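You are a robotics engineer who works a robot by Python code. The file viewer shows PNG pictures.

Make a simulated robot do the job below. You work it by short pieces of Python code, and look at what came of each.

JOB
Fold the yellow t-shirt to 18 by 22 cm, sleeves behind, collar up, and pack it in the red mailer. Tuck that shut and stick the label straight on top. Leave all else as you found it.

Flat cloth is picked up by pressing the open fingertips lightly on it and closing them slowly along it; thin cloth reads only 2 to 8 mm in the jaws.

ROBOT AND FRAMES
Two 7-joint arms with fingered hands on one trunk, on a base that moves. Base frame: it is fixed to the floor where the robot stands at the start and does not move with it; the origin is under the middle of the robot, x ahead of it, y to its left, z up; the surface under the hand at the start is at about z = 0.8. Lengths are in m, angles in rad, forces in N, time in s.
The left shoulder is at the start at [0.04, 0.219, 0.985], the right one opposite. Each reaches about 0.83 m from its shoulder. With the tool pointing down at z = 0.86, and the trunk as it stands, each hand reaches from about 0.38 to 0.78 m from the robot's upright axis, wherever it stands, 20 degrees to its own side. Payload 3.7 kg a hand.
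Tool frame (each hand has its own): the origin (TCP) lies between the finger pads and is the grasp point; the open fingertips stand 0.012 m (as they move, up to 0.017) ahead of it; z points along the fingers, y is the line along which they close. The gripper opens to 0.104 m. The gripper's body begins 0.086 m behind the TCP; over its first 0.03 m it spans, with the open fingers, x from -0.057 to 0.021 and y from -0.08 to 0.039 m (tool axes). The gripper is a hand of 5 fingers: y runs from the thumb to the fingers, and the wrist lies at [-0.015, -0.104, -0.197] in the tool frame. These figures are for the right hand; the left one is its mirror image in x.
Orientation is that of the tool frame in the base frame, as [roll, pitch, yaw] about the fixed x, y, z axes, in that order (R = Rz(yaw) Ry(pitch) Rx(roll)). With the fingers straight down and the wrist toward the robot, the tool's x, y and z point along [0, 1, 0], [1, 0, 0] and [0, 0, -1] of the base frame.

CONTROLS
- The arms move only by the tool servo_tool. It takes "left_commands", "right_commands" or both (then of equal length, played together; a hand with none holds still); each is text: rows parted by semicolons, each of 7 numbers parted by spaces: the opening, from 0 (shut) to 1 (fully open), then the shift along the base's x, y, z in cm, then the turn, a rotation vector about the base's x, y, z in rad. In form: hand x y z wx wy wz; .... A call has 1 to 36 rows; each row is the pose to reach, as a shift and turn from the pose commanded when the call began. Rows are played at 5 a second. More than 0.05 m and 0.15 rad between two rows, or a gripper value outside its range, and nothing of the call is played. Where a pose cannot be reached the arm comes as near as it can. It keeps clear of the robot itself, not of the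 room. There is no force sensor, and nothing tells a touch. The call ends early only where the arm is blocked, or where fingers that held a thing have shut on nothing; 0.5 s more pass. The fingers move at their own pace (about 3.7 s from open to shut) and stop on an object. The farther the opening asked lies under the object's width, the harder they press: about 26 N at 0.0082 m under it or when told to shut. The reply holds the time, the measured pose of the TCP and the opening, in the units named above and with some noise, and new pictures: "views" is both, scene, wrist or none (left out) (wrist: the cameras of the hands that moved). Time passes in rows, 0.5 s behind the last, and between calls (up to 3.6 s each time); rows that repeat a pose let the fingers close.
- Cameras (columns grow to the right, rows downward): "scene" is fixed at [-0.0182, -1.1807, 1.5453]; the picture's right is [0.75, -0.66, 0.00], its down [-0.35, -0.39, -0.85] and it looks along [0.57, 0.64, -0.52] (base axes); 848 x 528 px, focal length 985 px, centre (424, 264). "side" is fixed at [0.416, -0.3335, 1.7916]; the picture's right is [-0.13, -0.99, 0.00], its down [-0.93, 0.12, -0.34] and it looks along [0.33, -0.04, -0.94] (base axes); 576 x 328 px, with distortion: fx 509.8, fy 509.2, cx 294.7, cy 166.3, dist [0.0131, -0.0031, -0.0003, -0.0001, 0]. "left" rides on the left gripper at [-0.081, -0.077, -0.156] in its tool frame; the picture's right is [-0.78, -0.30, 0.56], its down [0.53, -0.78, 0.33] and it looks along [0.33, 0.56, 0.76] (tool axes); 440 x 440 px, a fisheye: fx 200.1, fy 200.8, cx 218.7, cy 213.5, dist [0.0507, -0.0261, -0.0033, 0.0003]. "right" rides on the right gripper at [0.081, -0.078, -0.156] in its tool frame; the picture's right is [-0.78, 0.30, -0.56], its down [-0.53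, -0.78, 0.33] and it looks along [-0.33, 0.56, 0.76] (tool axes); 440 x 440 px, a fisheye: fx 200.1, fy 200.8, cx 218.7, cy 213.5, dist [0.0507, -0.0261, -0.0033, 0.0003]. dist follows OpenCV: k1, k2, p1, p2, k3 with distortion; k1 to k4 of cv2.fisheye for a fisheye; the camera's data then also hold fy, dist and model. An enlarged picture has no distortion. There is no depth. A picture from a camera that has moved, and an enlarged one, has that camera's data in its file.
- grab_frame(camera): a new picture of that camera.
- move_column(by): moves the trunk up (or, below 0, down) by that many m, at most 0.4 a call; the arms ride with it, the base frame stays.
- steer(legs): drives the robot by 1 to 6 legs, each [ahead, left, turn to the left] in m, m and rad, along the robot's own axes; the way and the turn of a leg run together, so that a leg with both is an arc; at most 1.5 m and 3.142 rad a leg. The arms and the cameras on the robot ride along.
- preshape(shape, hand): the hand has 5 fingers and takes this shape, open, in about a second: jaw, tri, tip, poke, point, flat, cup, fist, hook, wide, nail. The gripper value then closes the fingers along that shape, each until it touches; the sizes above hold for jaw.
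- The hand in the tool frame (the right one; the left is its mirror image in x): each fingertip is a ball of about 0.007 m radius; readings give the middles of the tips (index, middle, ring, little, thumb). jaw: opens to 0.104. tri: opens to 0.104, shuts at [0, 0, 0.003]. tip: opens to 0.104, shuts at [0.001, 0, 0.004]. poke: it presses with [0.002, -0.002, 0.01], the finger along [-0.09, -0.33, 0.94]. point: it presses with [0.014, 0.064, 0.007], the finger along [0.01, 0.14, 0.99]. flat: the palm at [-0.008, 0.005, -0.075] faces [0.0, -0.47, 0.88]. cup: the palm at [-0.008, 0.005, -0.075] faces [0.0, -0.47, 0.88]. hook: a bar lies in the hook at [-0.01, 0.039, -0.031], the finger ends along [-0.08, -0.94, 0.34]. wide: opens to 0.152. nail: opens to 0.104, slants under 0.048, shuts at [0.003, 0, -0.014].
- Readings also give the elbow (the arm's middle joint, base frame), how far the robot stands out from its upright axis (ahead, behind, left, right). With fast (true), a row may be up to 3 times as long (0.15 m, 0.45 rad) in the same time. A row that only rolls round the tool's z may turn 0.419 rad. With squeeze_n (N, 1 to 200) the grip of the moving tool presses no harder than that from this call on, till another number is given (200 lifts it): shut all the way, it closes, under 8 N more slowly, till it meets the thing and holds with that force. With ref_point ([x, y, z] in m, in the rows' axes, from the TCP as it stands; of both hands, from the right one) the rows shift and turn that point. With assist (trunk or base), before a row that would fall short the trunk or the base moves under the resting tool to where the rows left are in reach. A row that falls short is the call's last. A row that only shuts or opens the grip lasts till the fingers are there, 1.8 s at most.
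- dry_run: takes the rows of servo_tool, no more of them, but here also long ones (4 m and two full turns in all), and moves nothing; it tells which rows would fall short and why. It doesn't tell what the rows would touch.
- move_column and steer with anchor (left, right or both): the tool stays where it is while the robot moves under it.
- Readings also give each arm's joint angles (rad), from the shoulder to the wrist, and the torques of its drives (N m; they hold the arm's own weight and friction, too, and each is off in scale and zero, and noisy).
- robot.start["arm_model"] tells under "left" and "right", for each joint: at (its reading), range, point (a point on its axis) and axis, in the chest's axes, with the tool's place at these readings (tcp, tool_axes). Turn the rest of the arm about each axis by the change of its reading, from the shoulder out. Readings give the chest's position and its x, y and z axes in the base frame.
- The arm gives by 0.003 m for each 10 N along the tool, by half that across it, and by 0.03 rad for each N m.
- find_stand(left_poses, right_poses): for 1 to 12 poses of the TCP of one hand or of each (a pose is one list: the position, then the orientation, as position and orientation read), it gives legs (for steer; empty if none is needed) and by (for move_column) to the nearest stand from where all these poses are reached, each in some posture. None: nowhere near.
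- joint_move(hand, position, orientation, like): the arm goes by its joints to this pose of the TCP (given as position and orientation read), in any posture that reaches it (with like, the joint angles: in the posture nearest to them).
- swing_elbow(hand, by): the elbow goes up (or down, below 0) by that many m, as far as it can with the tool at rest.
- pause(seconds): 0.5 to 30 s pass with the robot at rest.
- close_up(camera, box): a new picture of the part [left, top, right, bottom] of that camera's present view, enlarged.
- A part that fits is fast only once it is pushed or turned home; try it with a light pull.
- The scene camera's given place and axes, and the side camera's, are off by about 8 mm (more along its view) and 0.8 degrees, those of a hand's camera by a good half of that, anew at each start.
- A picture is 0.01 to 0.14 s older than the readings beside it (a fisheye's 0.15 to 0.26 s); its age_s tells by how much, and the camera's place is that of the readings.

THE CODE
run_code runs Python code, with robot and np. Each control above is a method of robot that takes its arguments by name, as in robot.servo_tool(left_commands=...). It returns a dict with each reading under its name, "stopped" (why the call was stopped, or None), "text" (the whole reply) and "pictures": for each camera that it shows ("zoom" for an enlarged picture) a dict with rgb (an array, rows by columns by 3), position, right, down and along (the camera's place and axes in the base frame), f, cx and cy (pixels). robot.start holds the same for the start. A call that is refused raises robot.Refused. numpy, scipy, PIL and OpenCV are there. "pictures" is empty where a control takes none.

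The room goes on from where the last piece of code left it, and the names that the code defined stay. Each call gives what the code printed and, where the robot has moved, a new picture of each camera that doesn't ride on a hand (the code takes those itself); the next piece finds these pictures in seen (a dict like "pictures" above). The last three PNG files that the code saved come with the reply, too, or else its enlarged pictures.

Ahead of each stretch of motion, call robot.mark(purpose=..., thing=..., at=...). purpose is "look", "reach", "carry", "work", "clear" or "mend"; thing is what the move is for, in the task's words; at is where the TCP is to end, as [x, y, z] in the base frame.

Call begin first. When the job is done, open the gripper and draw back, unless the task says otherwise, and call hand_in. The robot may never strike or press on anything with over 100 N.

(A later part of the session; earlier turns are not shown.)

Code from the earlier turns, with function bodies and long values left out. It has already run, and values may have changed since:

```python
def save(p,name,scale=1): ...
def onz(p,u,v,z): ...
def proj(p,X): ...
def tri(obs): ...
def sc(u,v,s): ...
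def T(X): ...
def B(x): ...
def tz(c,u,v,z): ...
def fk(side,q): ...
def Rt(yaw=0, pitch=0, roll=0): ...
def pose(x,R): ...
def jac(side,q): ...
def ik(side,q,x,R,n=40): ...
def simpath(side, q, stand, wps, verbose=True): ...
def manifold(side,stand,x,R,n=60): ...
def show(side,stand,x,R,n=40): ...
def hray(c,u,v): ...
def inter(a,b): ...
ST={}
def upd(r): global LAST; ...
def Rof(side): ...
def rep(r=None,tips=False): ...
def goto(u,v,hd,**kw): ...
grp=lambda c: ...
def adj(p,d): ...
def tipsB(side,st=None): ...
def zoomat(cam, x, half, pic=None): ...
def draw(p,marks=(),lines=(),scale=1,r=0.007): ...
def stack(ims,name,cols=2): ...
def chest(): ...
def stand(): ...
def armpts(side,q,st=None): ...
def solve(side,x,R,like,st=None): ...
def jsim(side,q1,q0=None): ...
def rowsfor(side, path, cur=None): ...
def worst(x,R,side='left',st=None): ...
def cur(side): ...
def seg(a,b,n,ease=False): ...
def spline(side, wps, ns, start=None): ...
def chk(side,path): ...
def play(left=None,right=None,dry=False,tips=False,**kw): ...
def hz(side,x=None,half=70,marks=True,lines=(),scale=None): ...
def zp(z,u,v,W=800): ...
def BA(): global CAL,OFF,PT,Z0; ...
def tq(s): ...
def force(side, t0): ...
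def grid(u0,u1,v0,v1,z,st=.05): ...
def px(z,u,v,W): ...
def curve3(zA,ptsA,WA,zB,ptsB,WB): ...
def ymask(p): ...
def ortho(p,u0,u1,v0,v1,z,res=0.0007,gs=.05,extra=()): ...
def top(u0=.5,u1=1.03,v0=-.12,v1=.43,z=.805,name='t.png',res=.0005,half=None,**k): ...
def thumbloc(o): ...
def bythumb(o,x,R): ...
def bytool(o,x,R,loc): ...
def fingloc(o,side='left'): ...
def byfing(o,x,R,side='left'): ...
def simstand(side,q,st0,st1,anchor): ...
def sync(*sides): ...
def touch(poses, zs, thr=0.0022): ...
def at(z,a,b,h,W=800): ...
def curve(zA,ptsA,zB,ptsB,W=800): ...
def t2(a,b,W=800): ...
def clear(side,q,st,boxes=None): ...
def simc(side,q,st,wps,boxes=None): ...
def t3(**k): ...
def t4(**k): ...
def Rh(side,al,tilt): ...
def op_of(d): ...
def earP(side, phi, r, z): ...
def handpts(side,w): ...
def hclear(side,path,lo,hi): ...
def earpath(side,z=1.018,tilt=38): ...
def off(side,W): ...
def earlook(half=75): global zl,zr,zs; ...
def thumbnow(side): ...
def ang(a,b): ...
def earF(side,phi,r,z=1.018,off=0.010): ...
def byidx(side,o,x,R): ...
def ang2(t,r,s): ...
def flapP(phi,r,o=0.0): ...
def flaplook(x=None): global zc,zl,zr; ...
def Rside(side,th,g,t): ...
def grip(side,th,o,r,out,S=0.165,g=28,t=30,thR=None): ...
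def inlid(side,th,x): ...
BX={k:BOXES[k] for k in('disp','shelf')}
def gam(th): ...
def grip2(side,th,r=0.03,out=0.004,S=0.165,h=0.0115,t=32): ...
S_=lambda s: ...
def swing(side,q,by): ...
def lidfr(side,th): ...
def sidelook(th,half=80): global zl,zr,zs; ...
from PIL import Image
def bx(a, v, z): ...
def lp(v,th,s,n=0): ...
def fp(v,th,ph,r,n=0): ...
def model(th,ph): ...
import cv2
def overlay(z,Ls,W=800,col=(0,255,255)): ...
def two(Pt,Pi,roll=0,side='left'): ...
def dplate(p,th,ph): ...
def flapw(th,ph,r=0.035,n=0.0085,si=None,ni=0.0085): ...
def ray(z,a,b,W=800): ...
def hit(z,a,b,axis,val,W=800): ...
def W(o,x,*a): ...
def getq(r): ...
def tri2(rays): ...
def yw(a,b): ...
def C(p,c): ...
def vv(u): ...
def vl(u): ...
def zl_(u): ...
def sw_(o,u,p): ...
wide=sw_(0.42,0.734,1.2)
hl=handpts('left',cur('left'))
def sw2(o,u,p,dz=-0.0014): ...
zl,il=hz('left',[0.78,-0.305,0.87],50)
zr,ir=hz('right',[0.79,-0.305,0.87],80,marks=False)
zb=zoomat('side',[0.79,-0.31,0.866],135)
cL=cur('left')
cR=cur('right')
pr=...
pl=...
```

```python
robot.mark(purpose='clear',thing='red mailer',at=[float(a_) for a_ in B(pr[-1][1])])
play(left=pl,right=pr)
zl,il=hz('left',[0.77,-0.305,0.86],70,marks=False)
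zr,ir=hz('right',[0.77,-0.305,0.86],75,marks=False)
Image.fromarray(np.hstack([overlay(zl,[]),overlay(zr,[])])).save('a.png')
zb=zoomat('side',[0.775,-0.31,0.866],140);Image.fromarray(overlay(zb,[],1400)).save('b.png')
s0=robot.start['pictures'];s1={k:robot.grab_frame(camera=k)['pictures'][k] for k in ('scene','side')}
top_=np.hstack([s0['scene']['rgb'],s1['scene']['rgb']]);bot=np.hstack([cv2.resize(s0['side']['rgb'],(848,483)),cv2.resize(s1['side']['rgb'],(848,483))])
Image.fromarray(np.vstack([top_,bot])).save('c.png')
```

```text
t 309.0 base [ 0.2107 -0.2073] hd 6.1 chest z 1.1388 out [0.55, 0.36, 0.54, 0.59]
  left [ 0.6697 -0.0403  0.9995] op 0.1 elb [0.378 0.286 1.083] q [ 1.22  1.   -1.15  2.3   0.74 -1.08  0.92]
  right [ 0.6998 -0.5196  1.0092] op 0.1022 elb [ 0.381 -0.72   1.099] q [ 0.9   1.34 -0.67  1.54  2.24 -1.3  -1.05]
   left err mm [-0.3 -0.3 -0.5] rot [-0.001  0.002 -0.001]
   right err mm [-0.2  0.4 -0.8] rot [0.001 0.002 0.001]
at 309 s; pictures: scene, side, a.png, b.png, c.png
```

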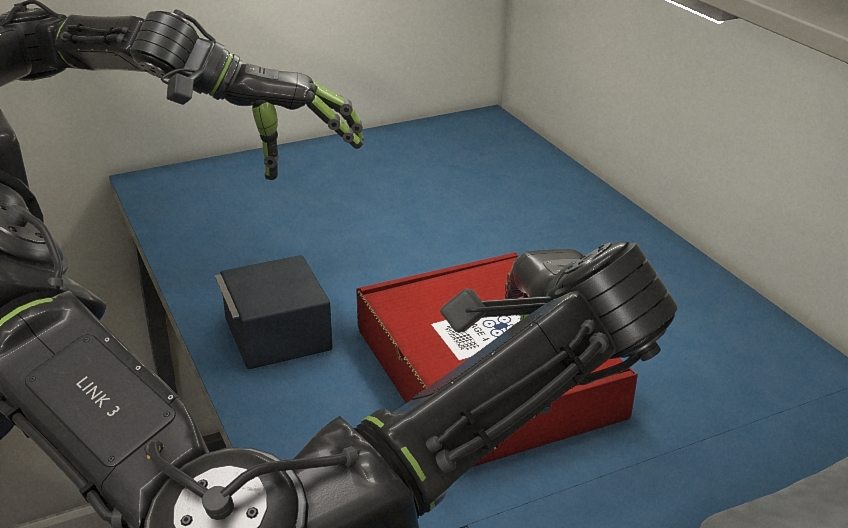

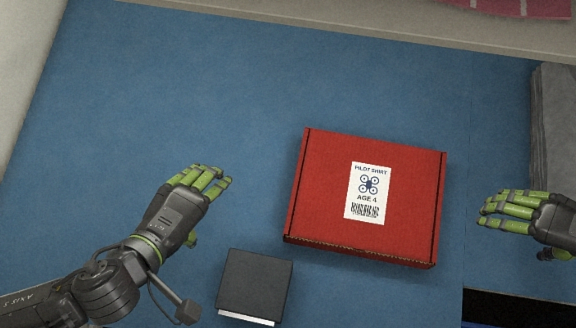

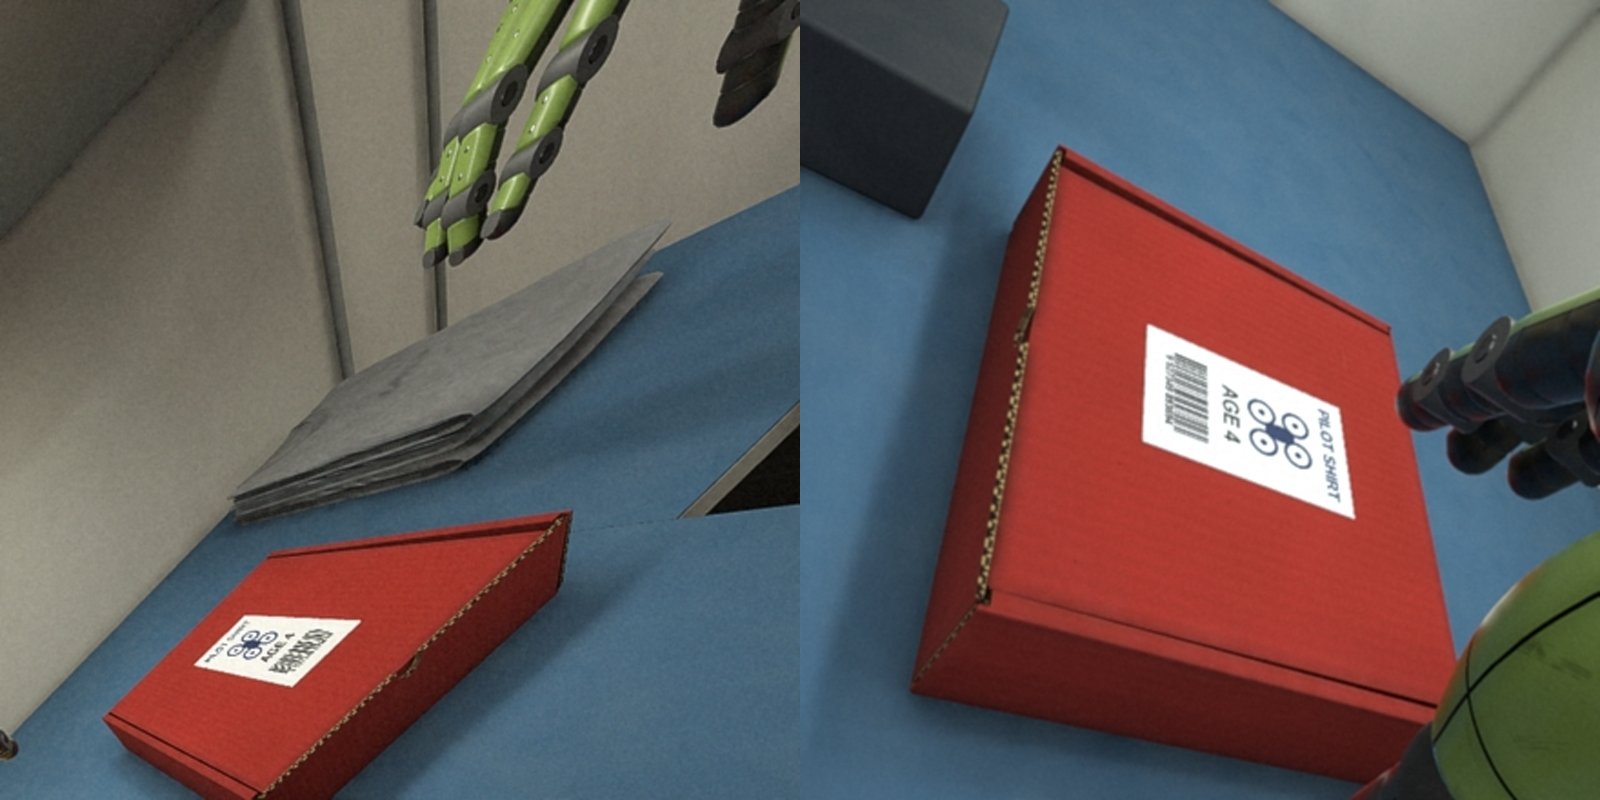

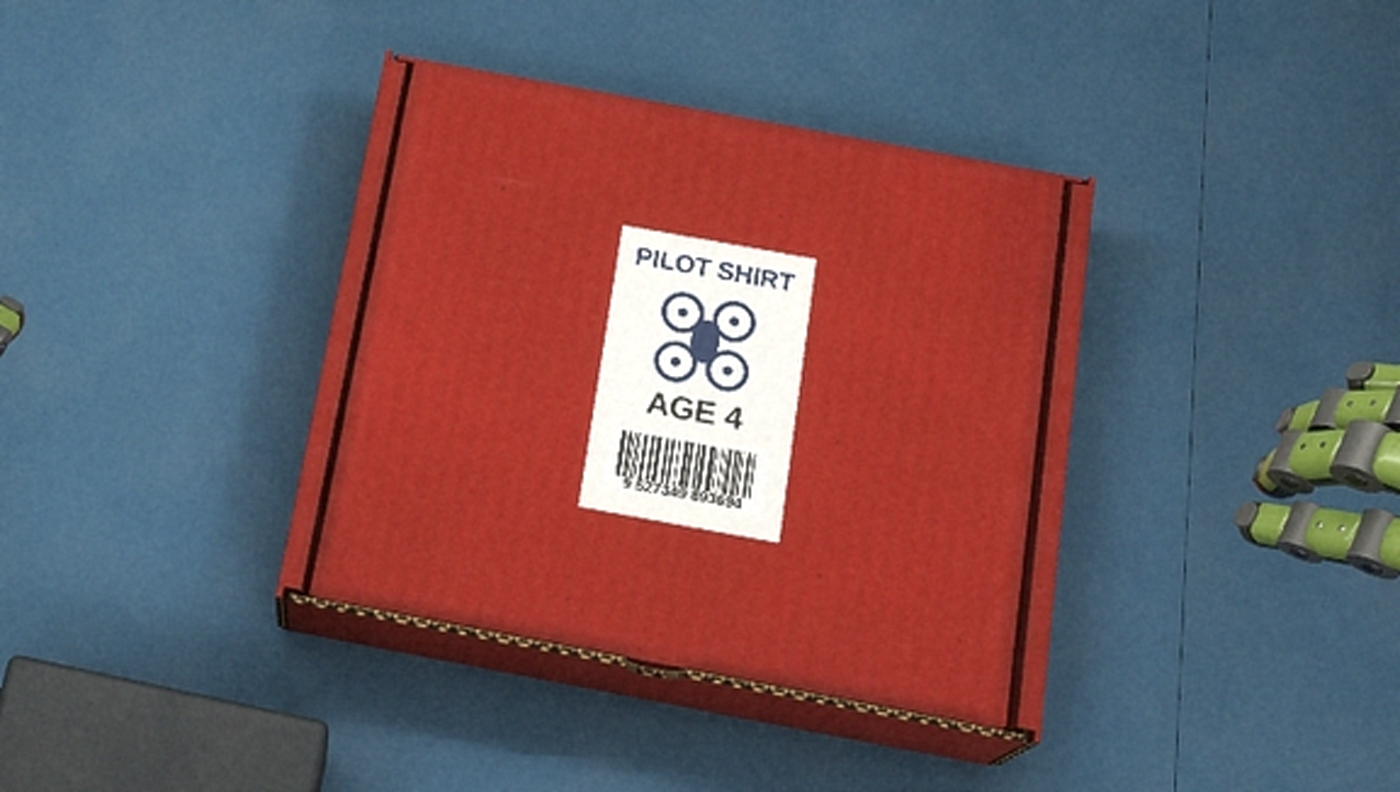

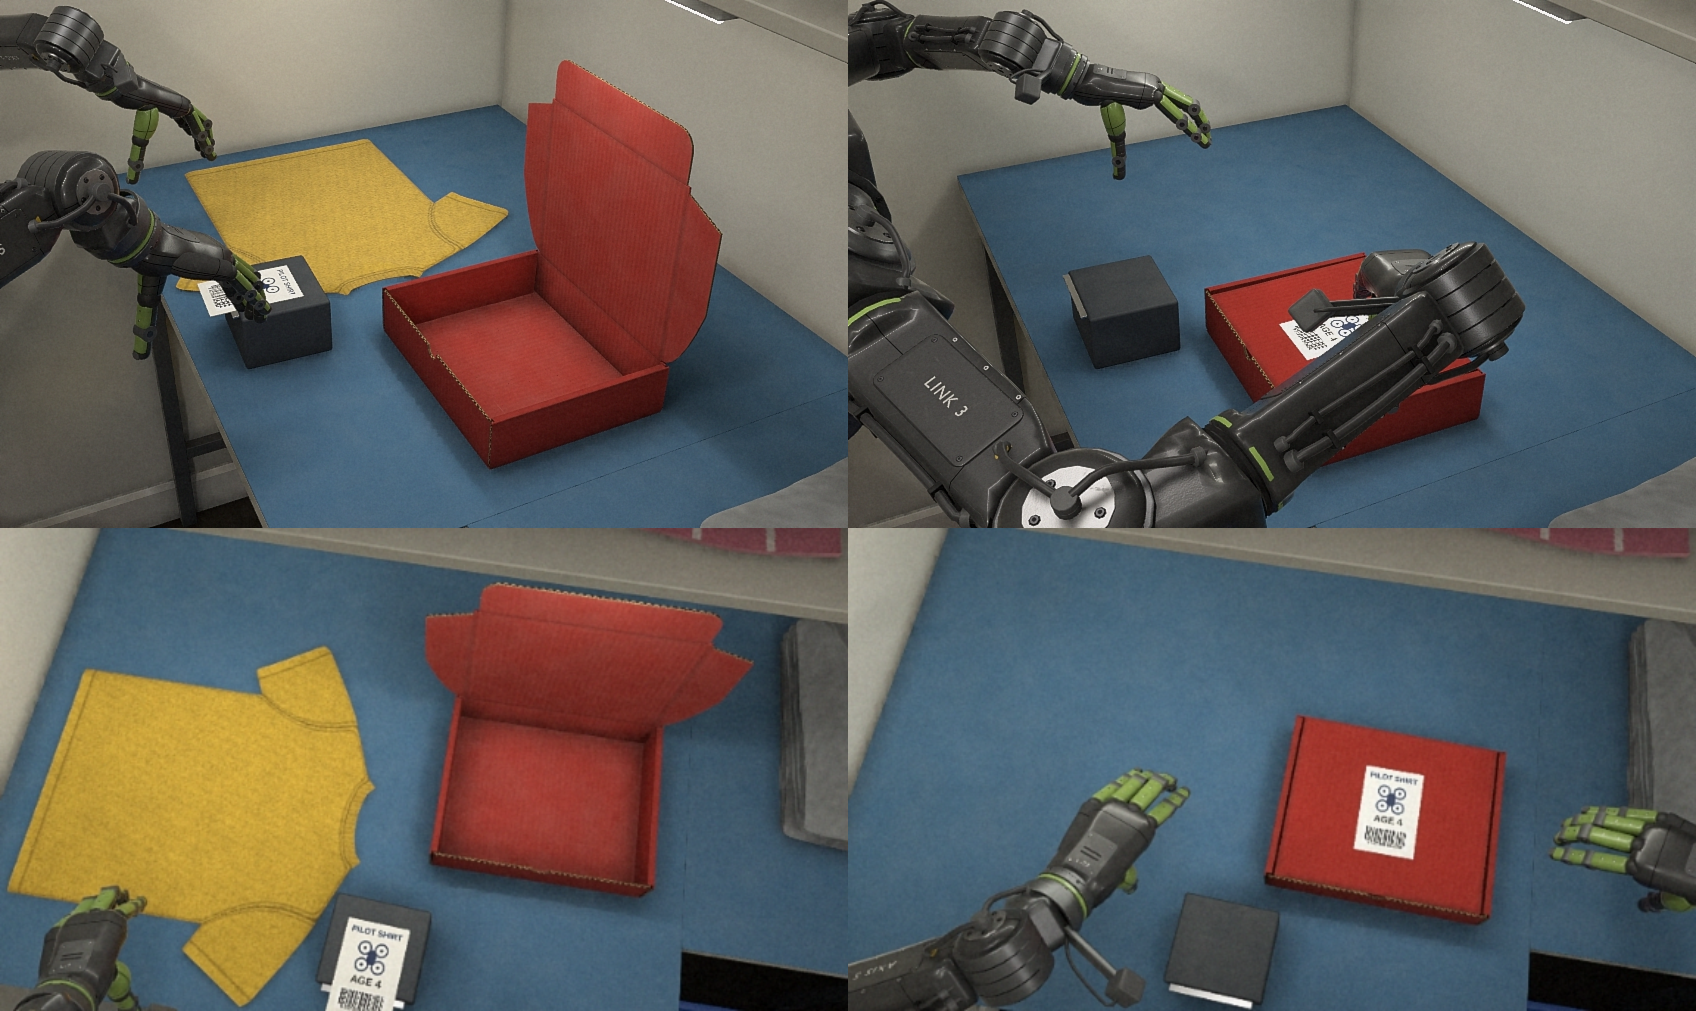

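```python
Lb={k:hit(zb,a,b,2,0.8675,1400) for k,(a,b) in dict(fl=(623,225),fr=(817,259),nl=(578,506),nr=(780,543)).items()}
Ld={k:hit(zb,a,b,2,z,1400) for k,(a,b,z) in dict(bl=(413,63,.869),br=(1063,181,.869),fl=(311,592,.865),fr=(1008,726,.865)).items()}
print('label',yw(Lb['nl'],Lb['fl']),yw(Lb['nr'],Lb['fr']),yw(Lb['fr'],Lb['fl'])-90,yw(Lb['nr'],Lb['nl'])-90,np.round(sum(Lb.values())/4,4))
print('lid',yw(Ld['fl'],Ld['bl']),yw(Ld['fr'],Ld['br']),yw(Ld['br'],Ld['bl'])-90,yw(Ld['fr'],Ld['fl'])-90,np.round(sum(Ld.values())/4,4))
p0=C(robot.start['pictures']['scene'],'S')
for nm,(a,b),(a2,b2) in [('front left top',(384,290),(357,290)),('back right foot',(661,410),(631,418))]:
    zz=0.868 if 'top' in nm else 0.802
    print(nm,np.round(hit(p0,a2,b2,2,zz,848)-hit(p0,a,b,2,zz,848),4))
```

```text
label -1.5494460272800215 -1.4351861416840281 -1.3666065549302857 -1.471553926526795 [ 0.7818 -0.3065  0.8675]
lid -1.542278787624738 -1.3753589559663377 -1.9057358513536542 -1.8179776645119858 [ 0.7817 -0.3058  0.867 ]
front left top [-0.0305  0.0142  0.    ]
back right foot [-0.0397  0.0031  0.    ]
at 309 s; pictures: none, as the robot has not moved
```

Request:
hand_in()

```text
Handed in.
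```

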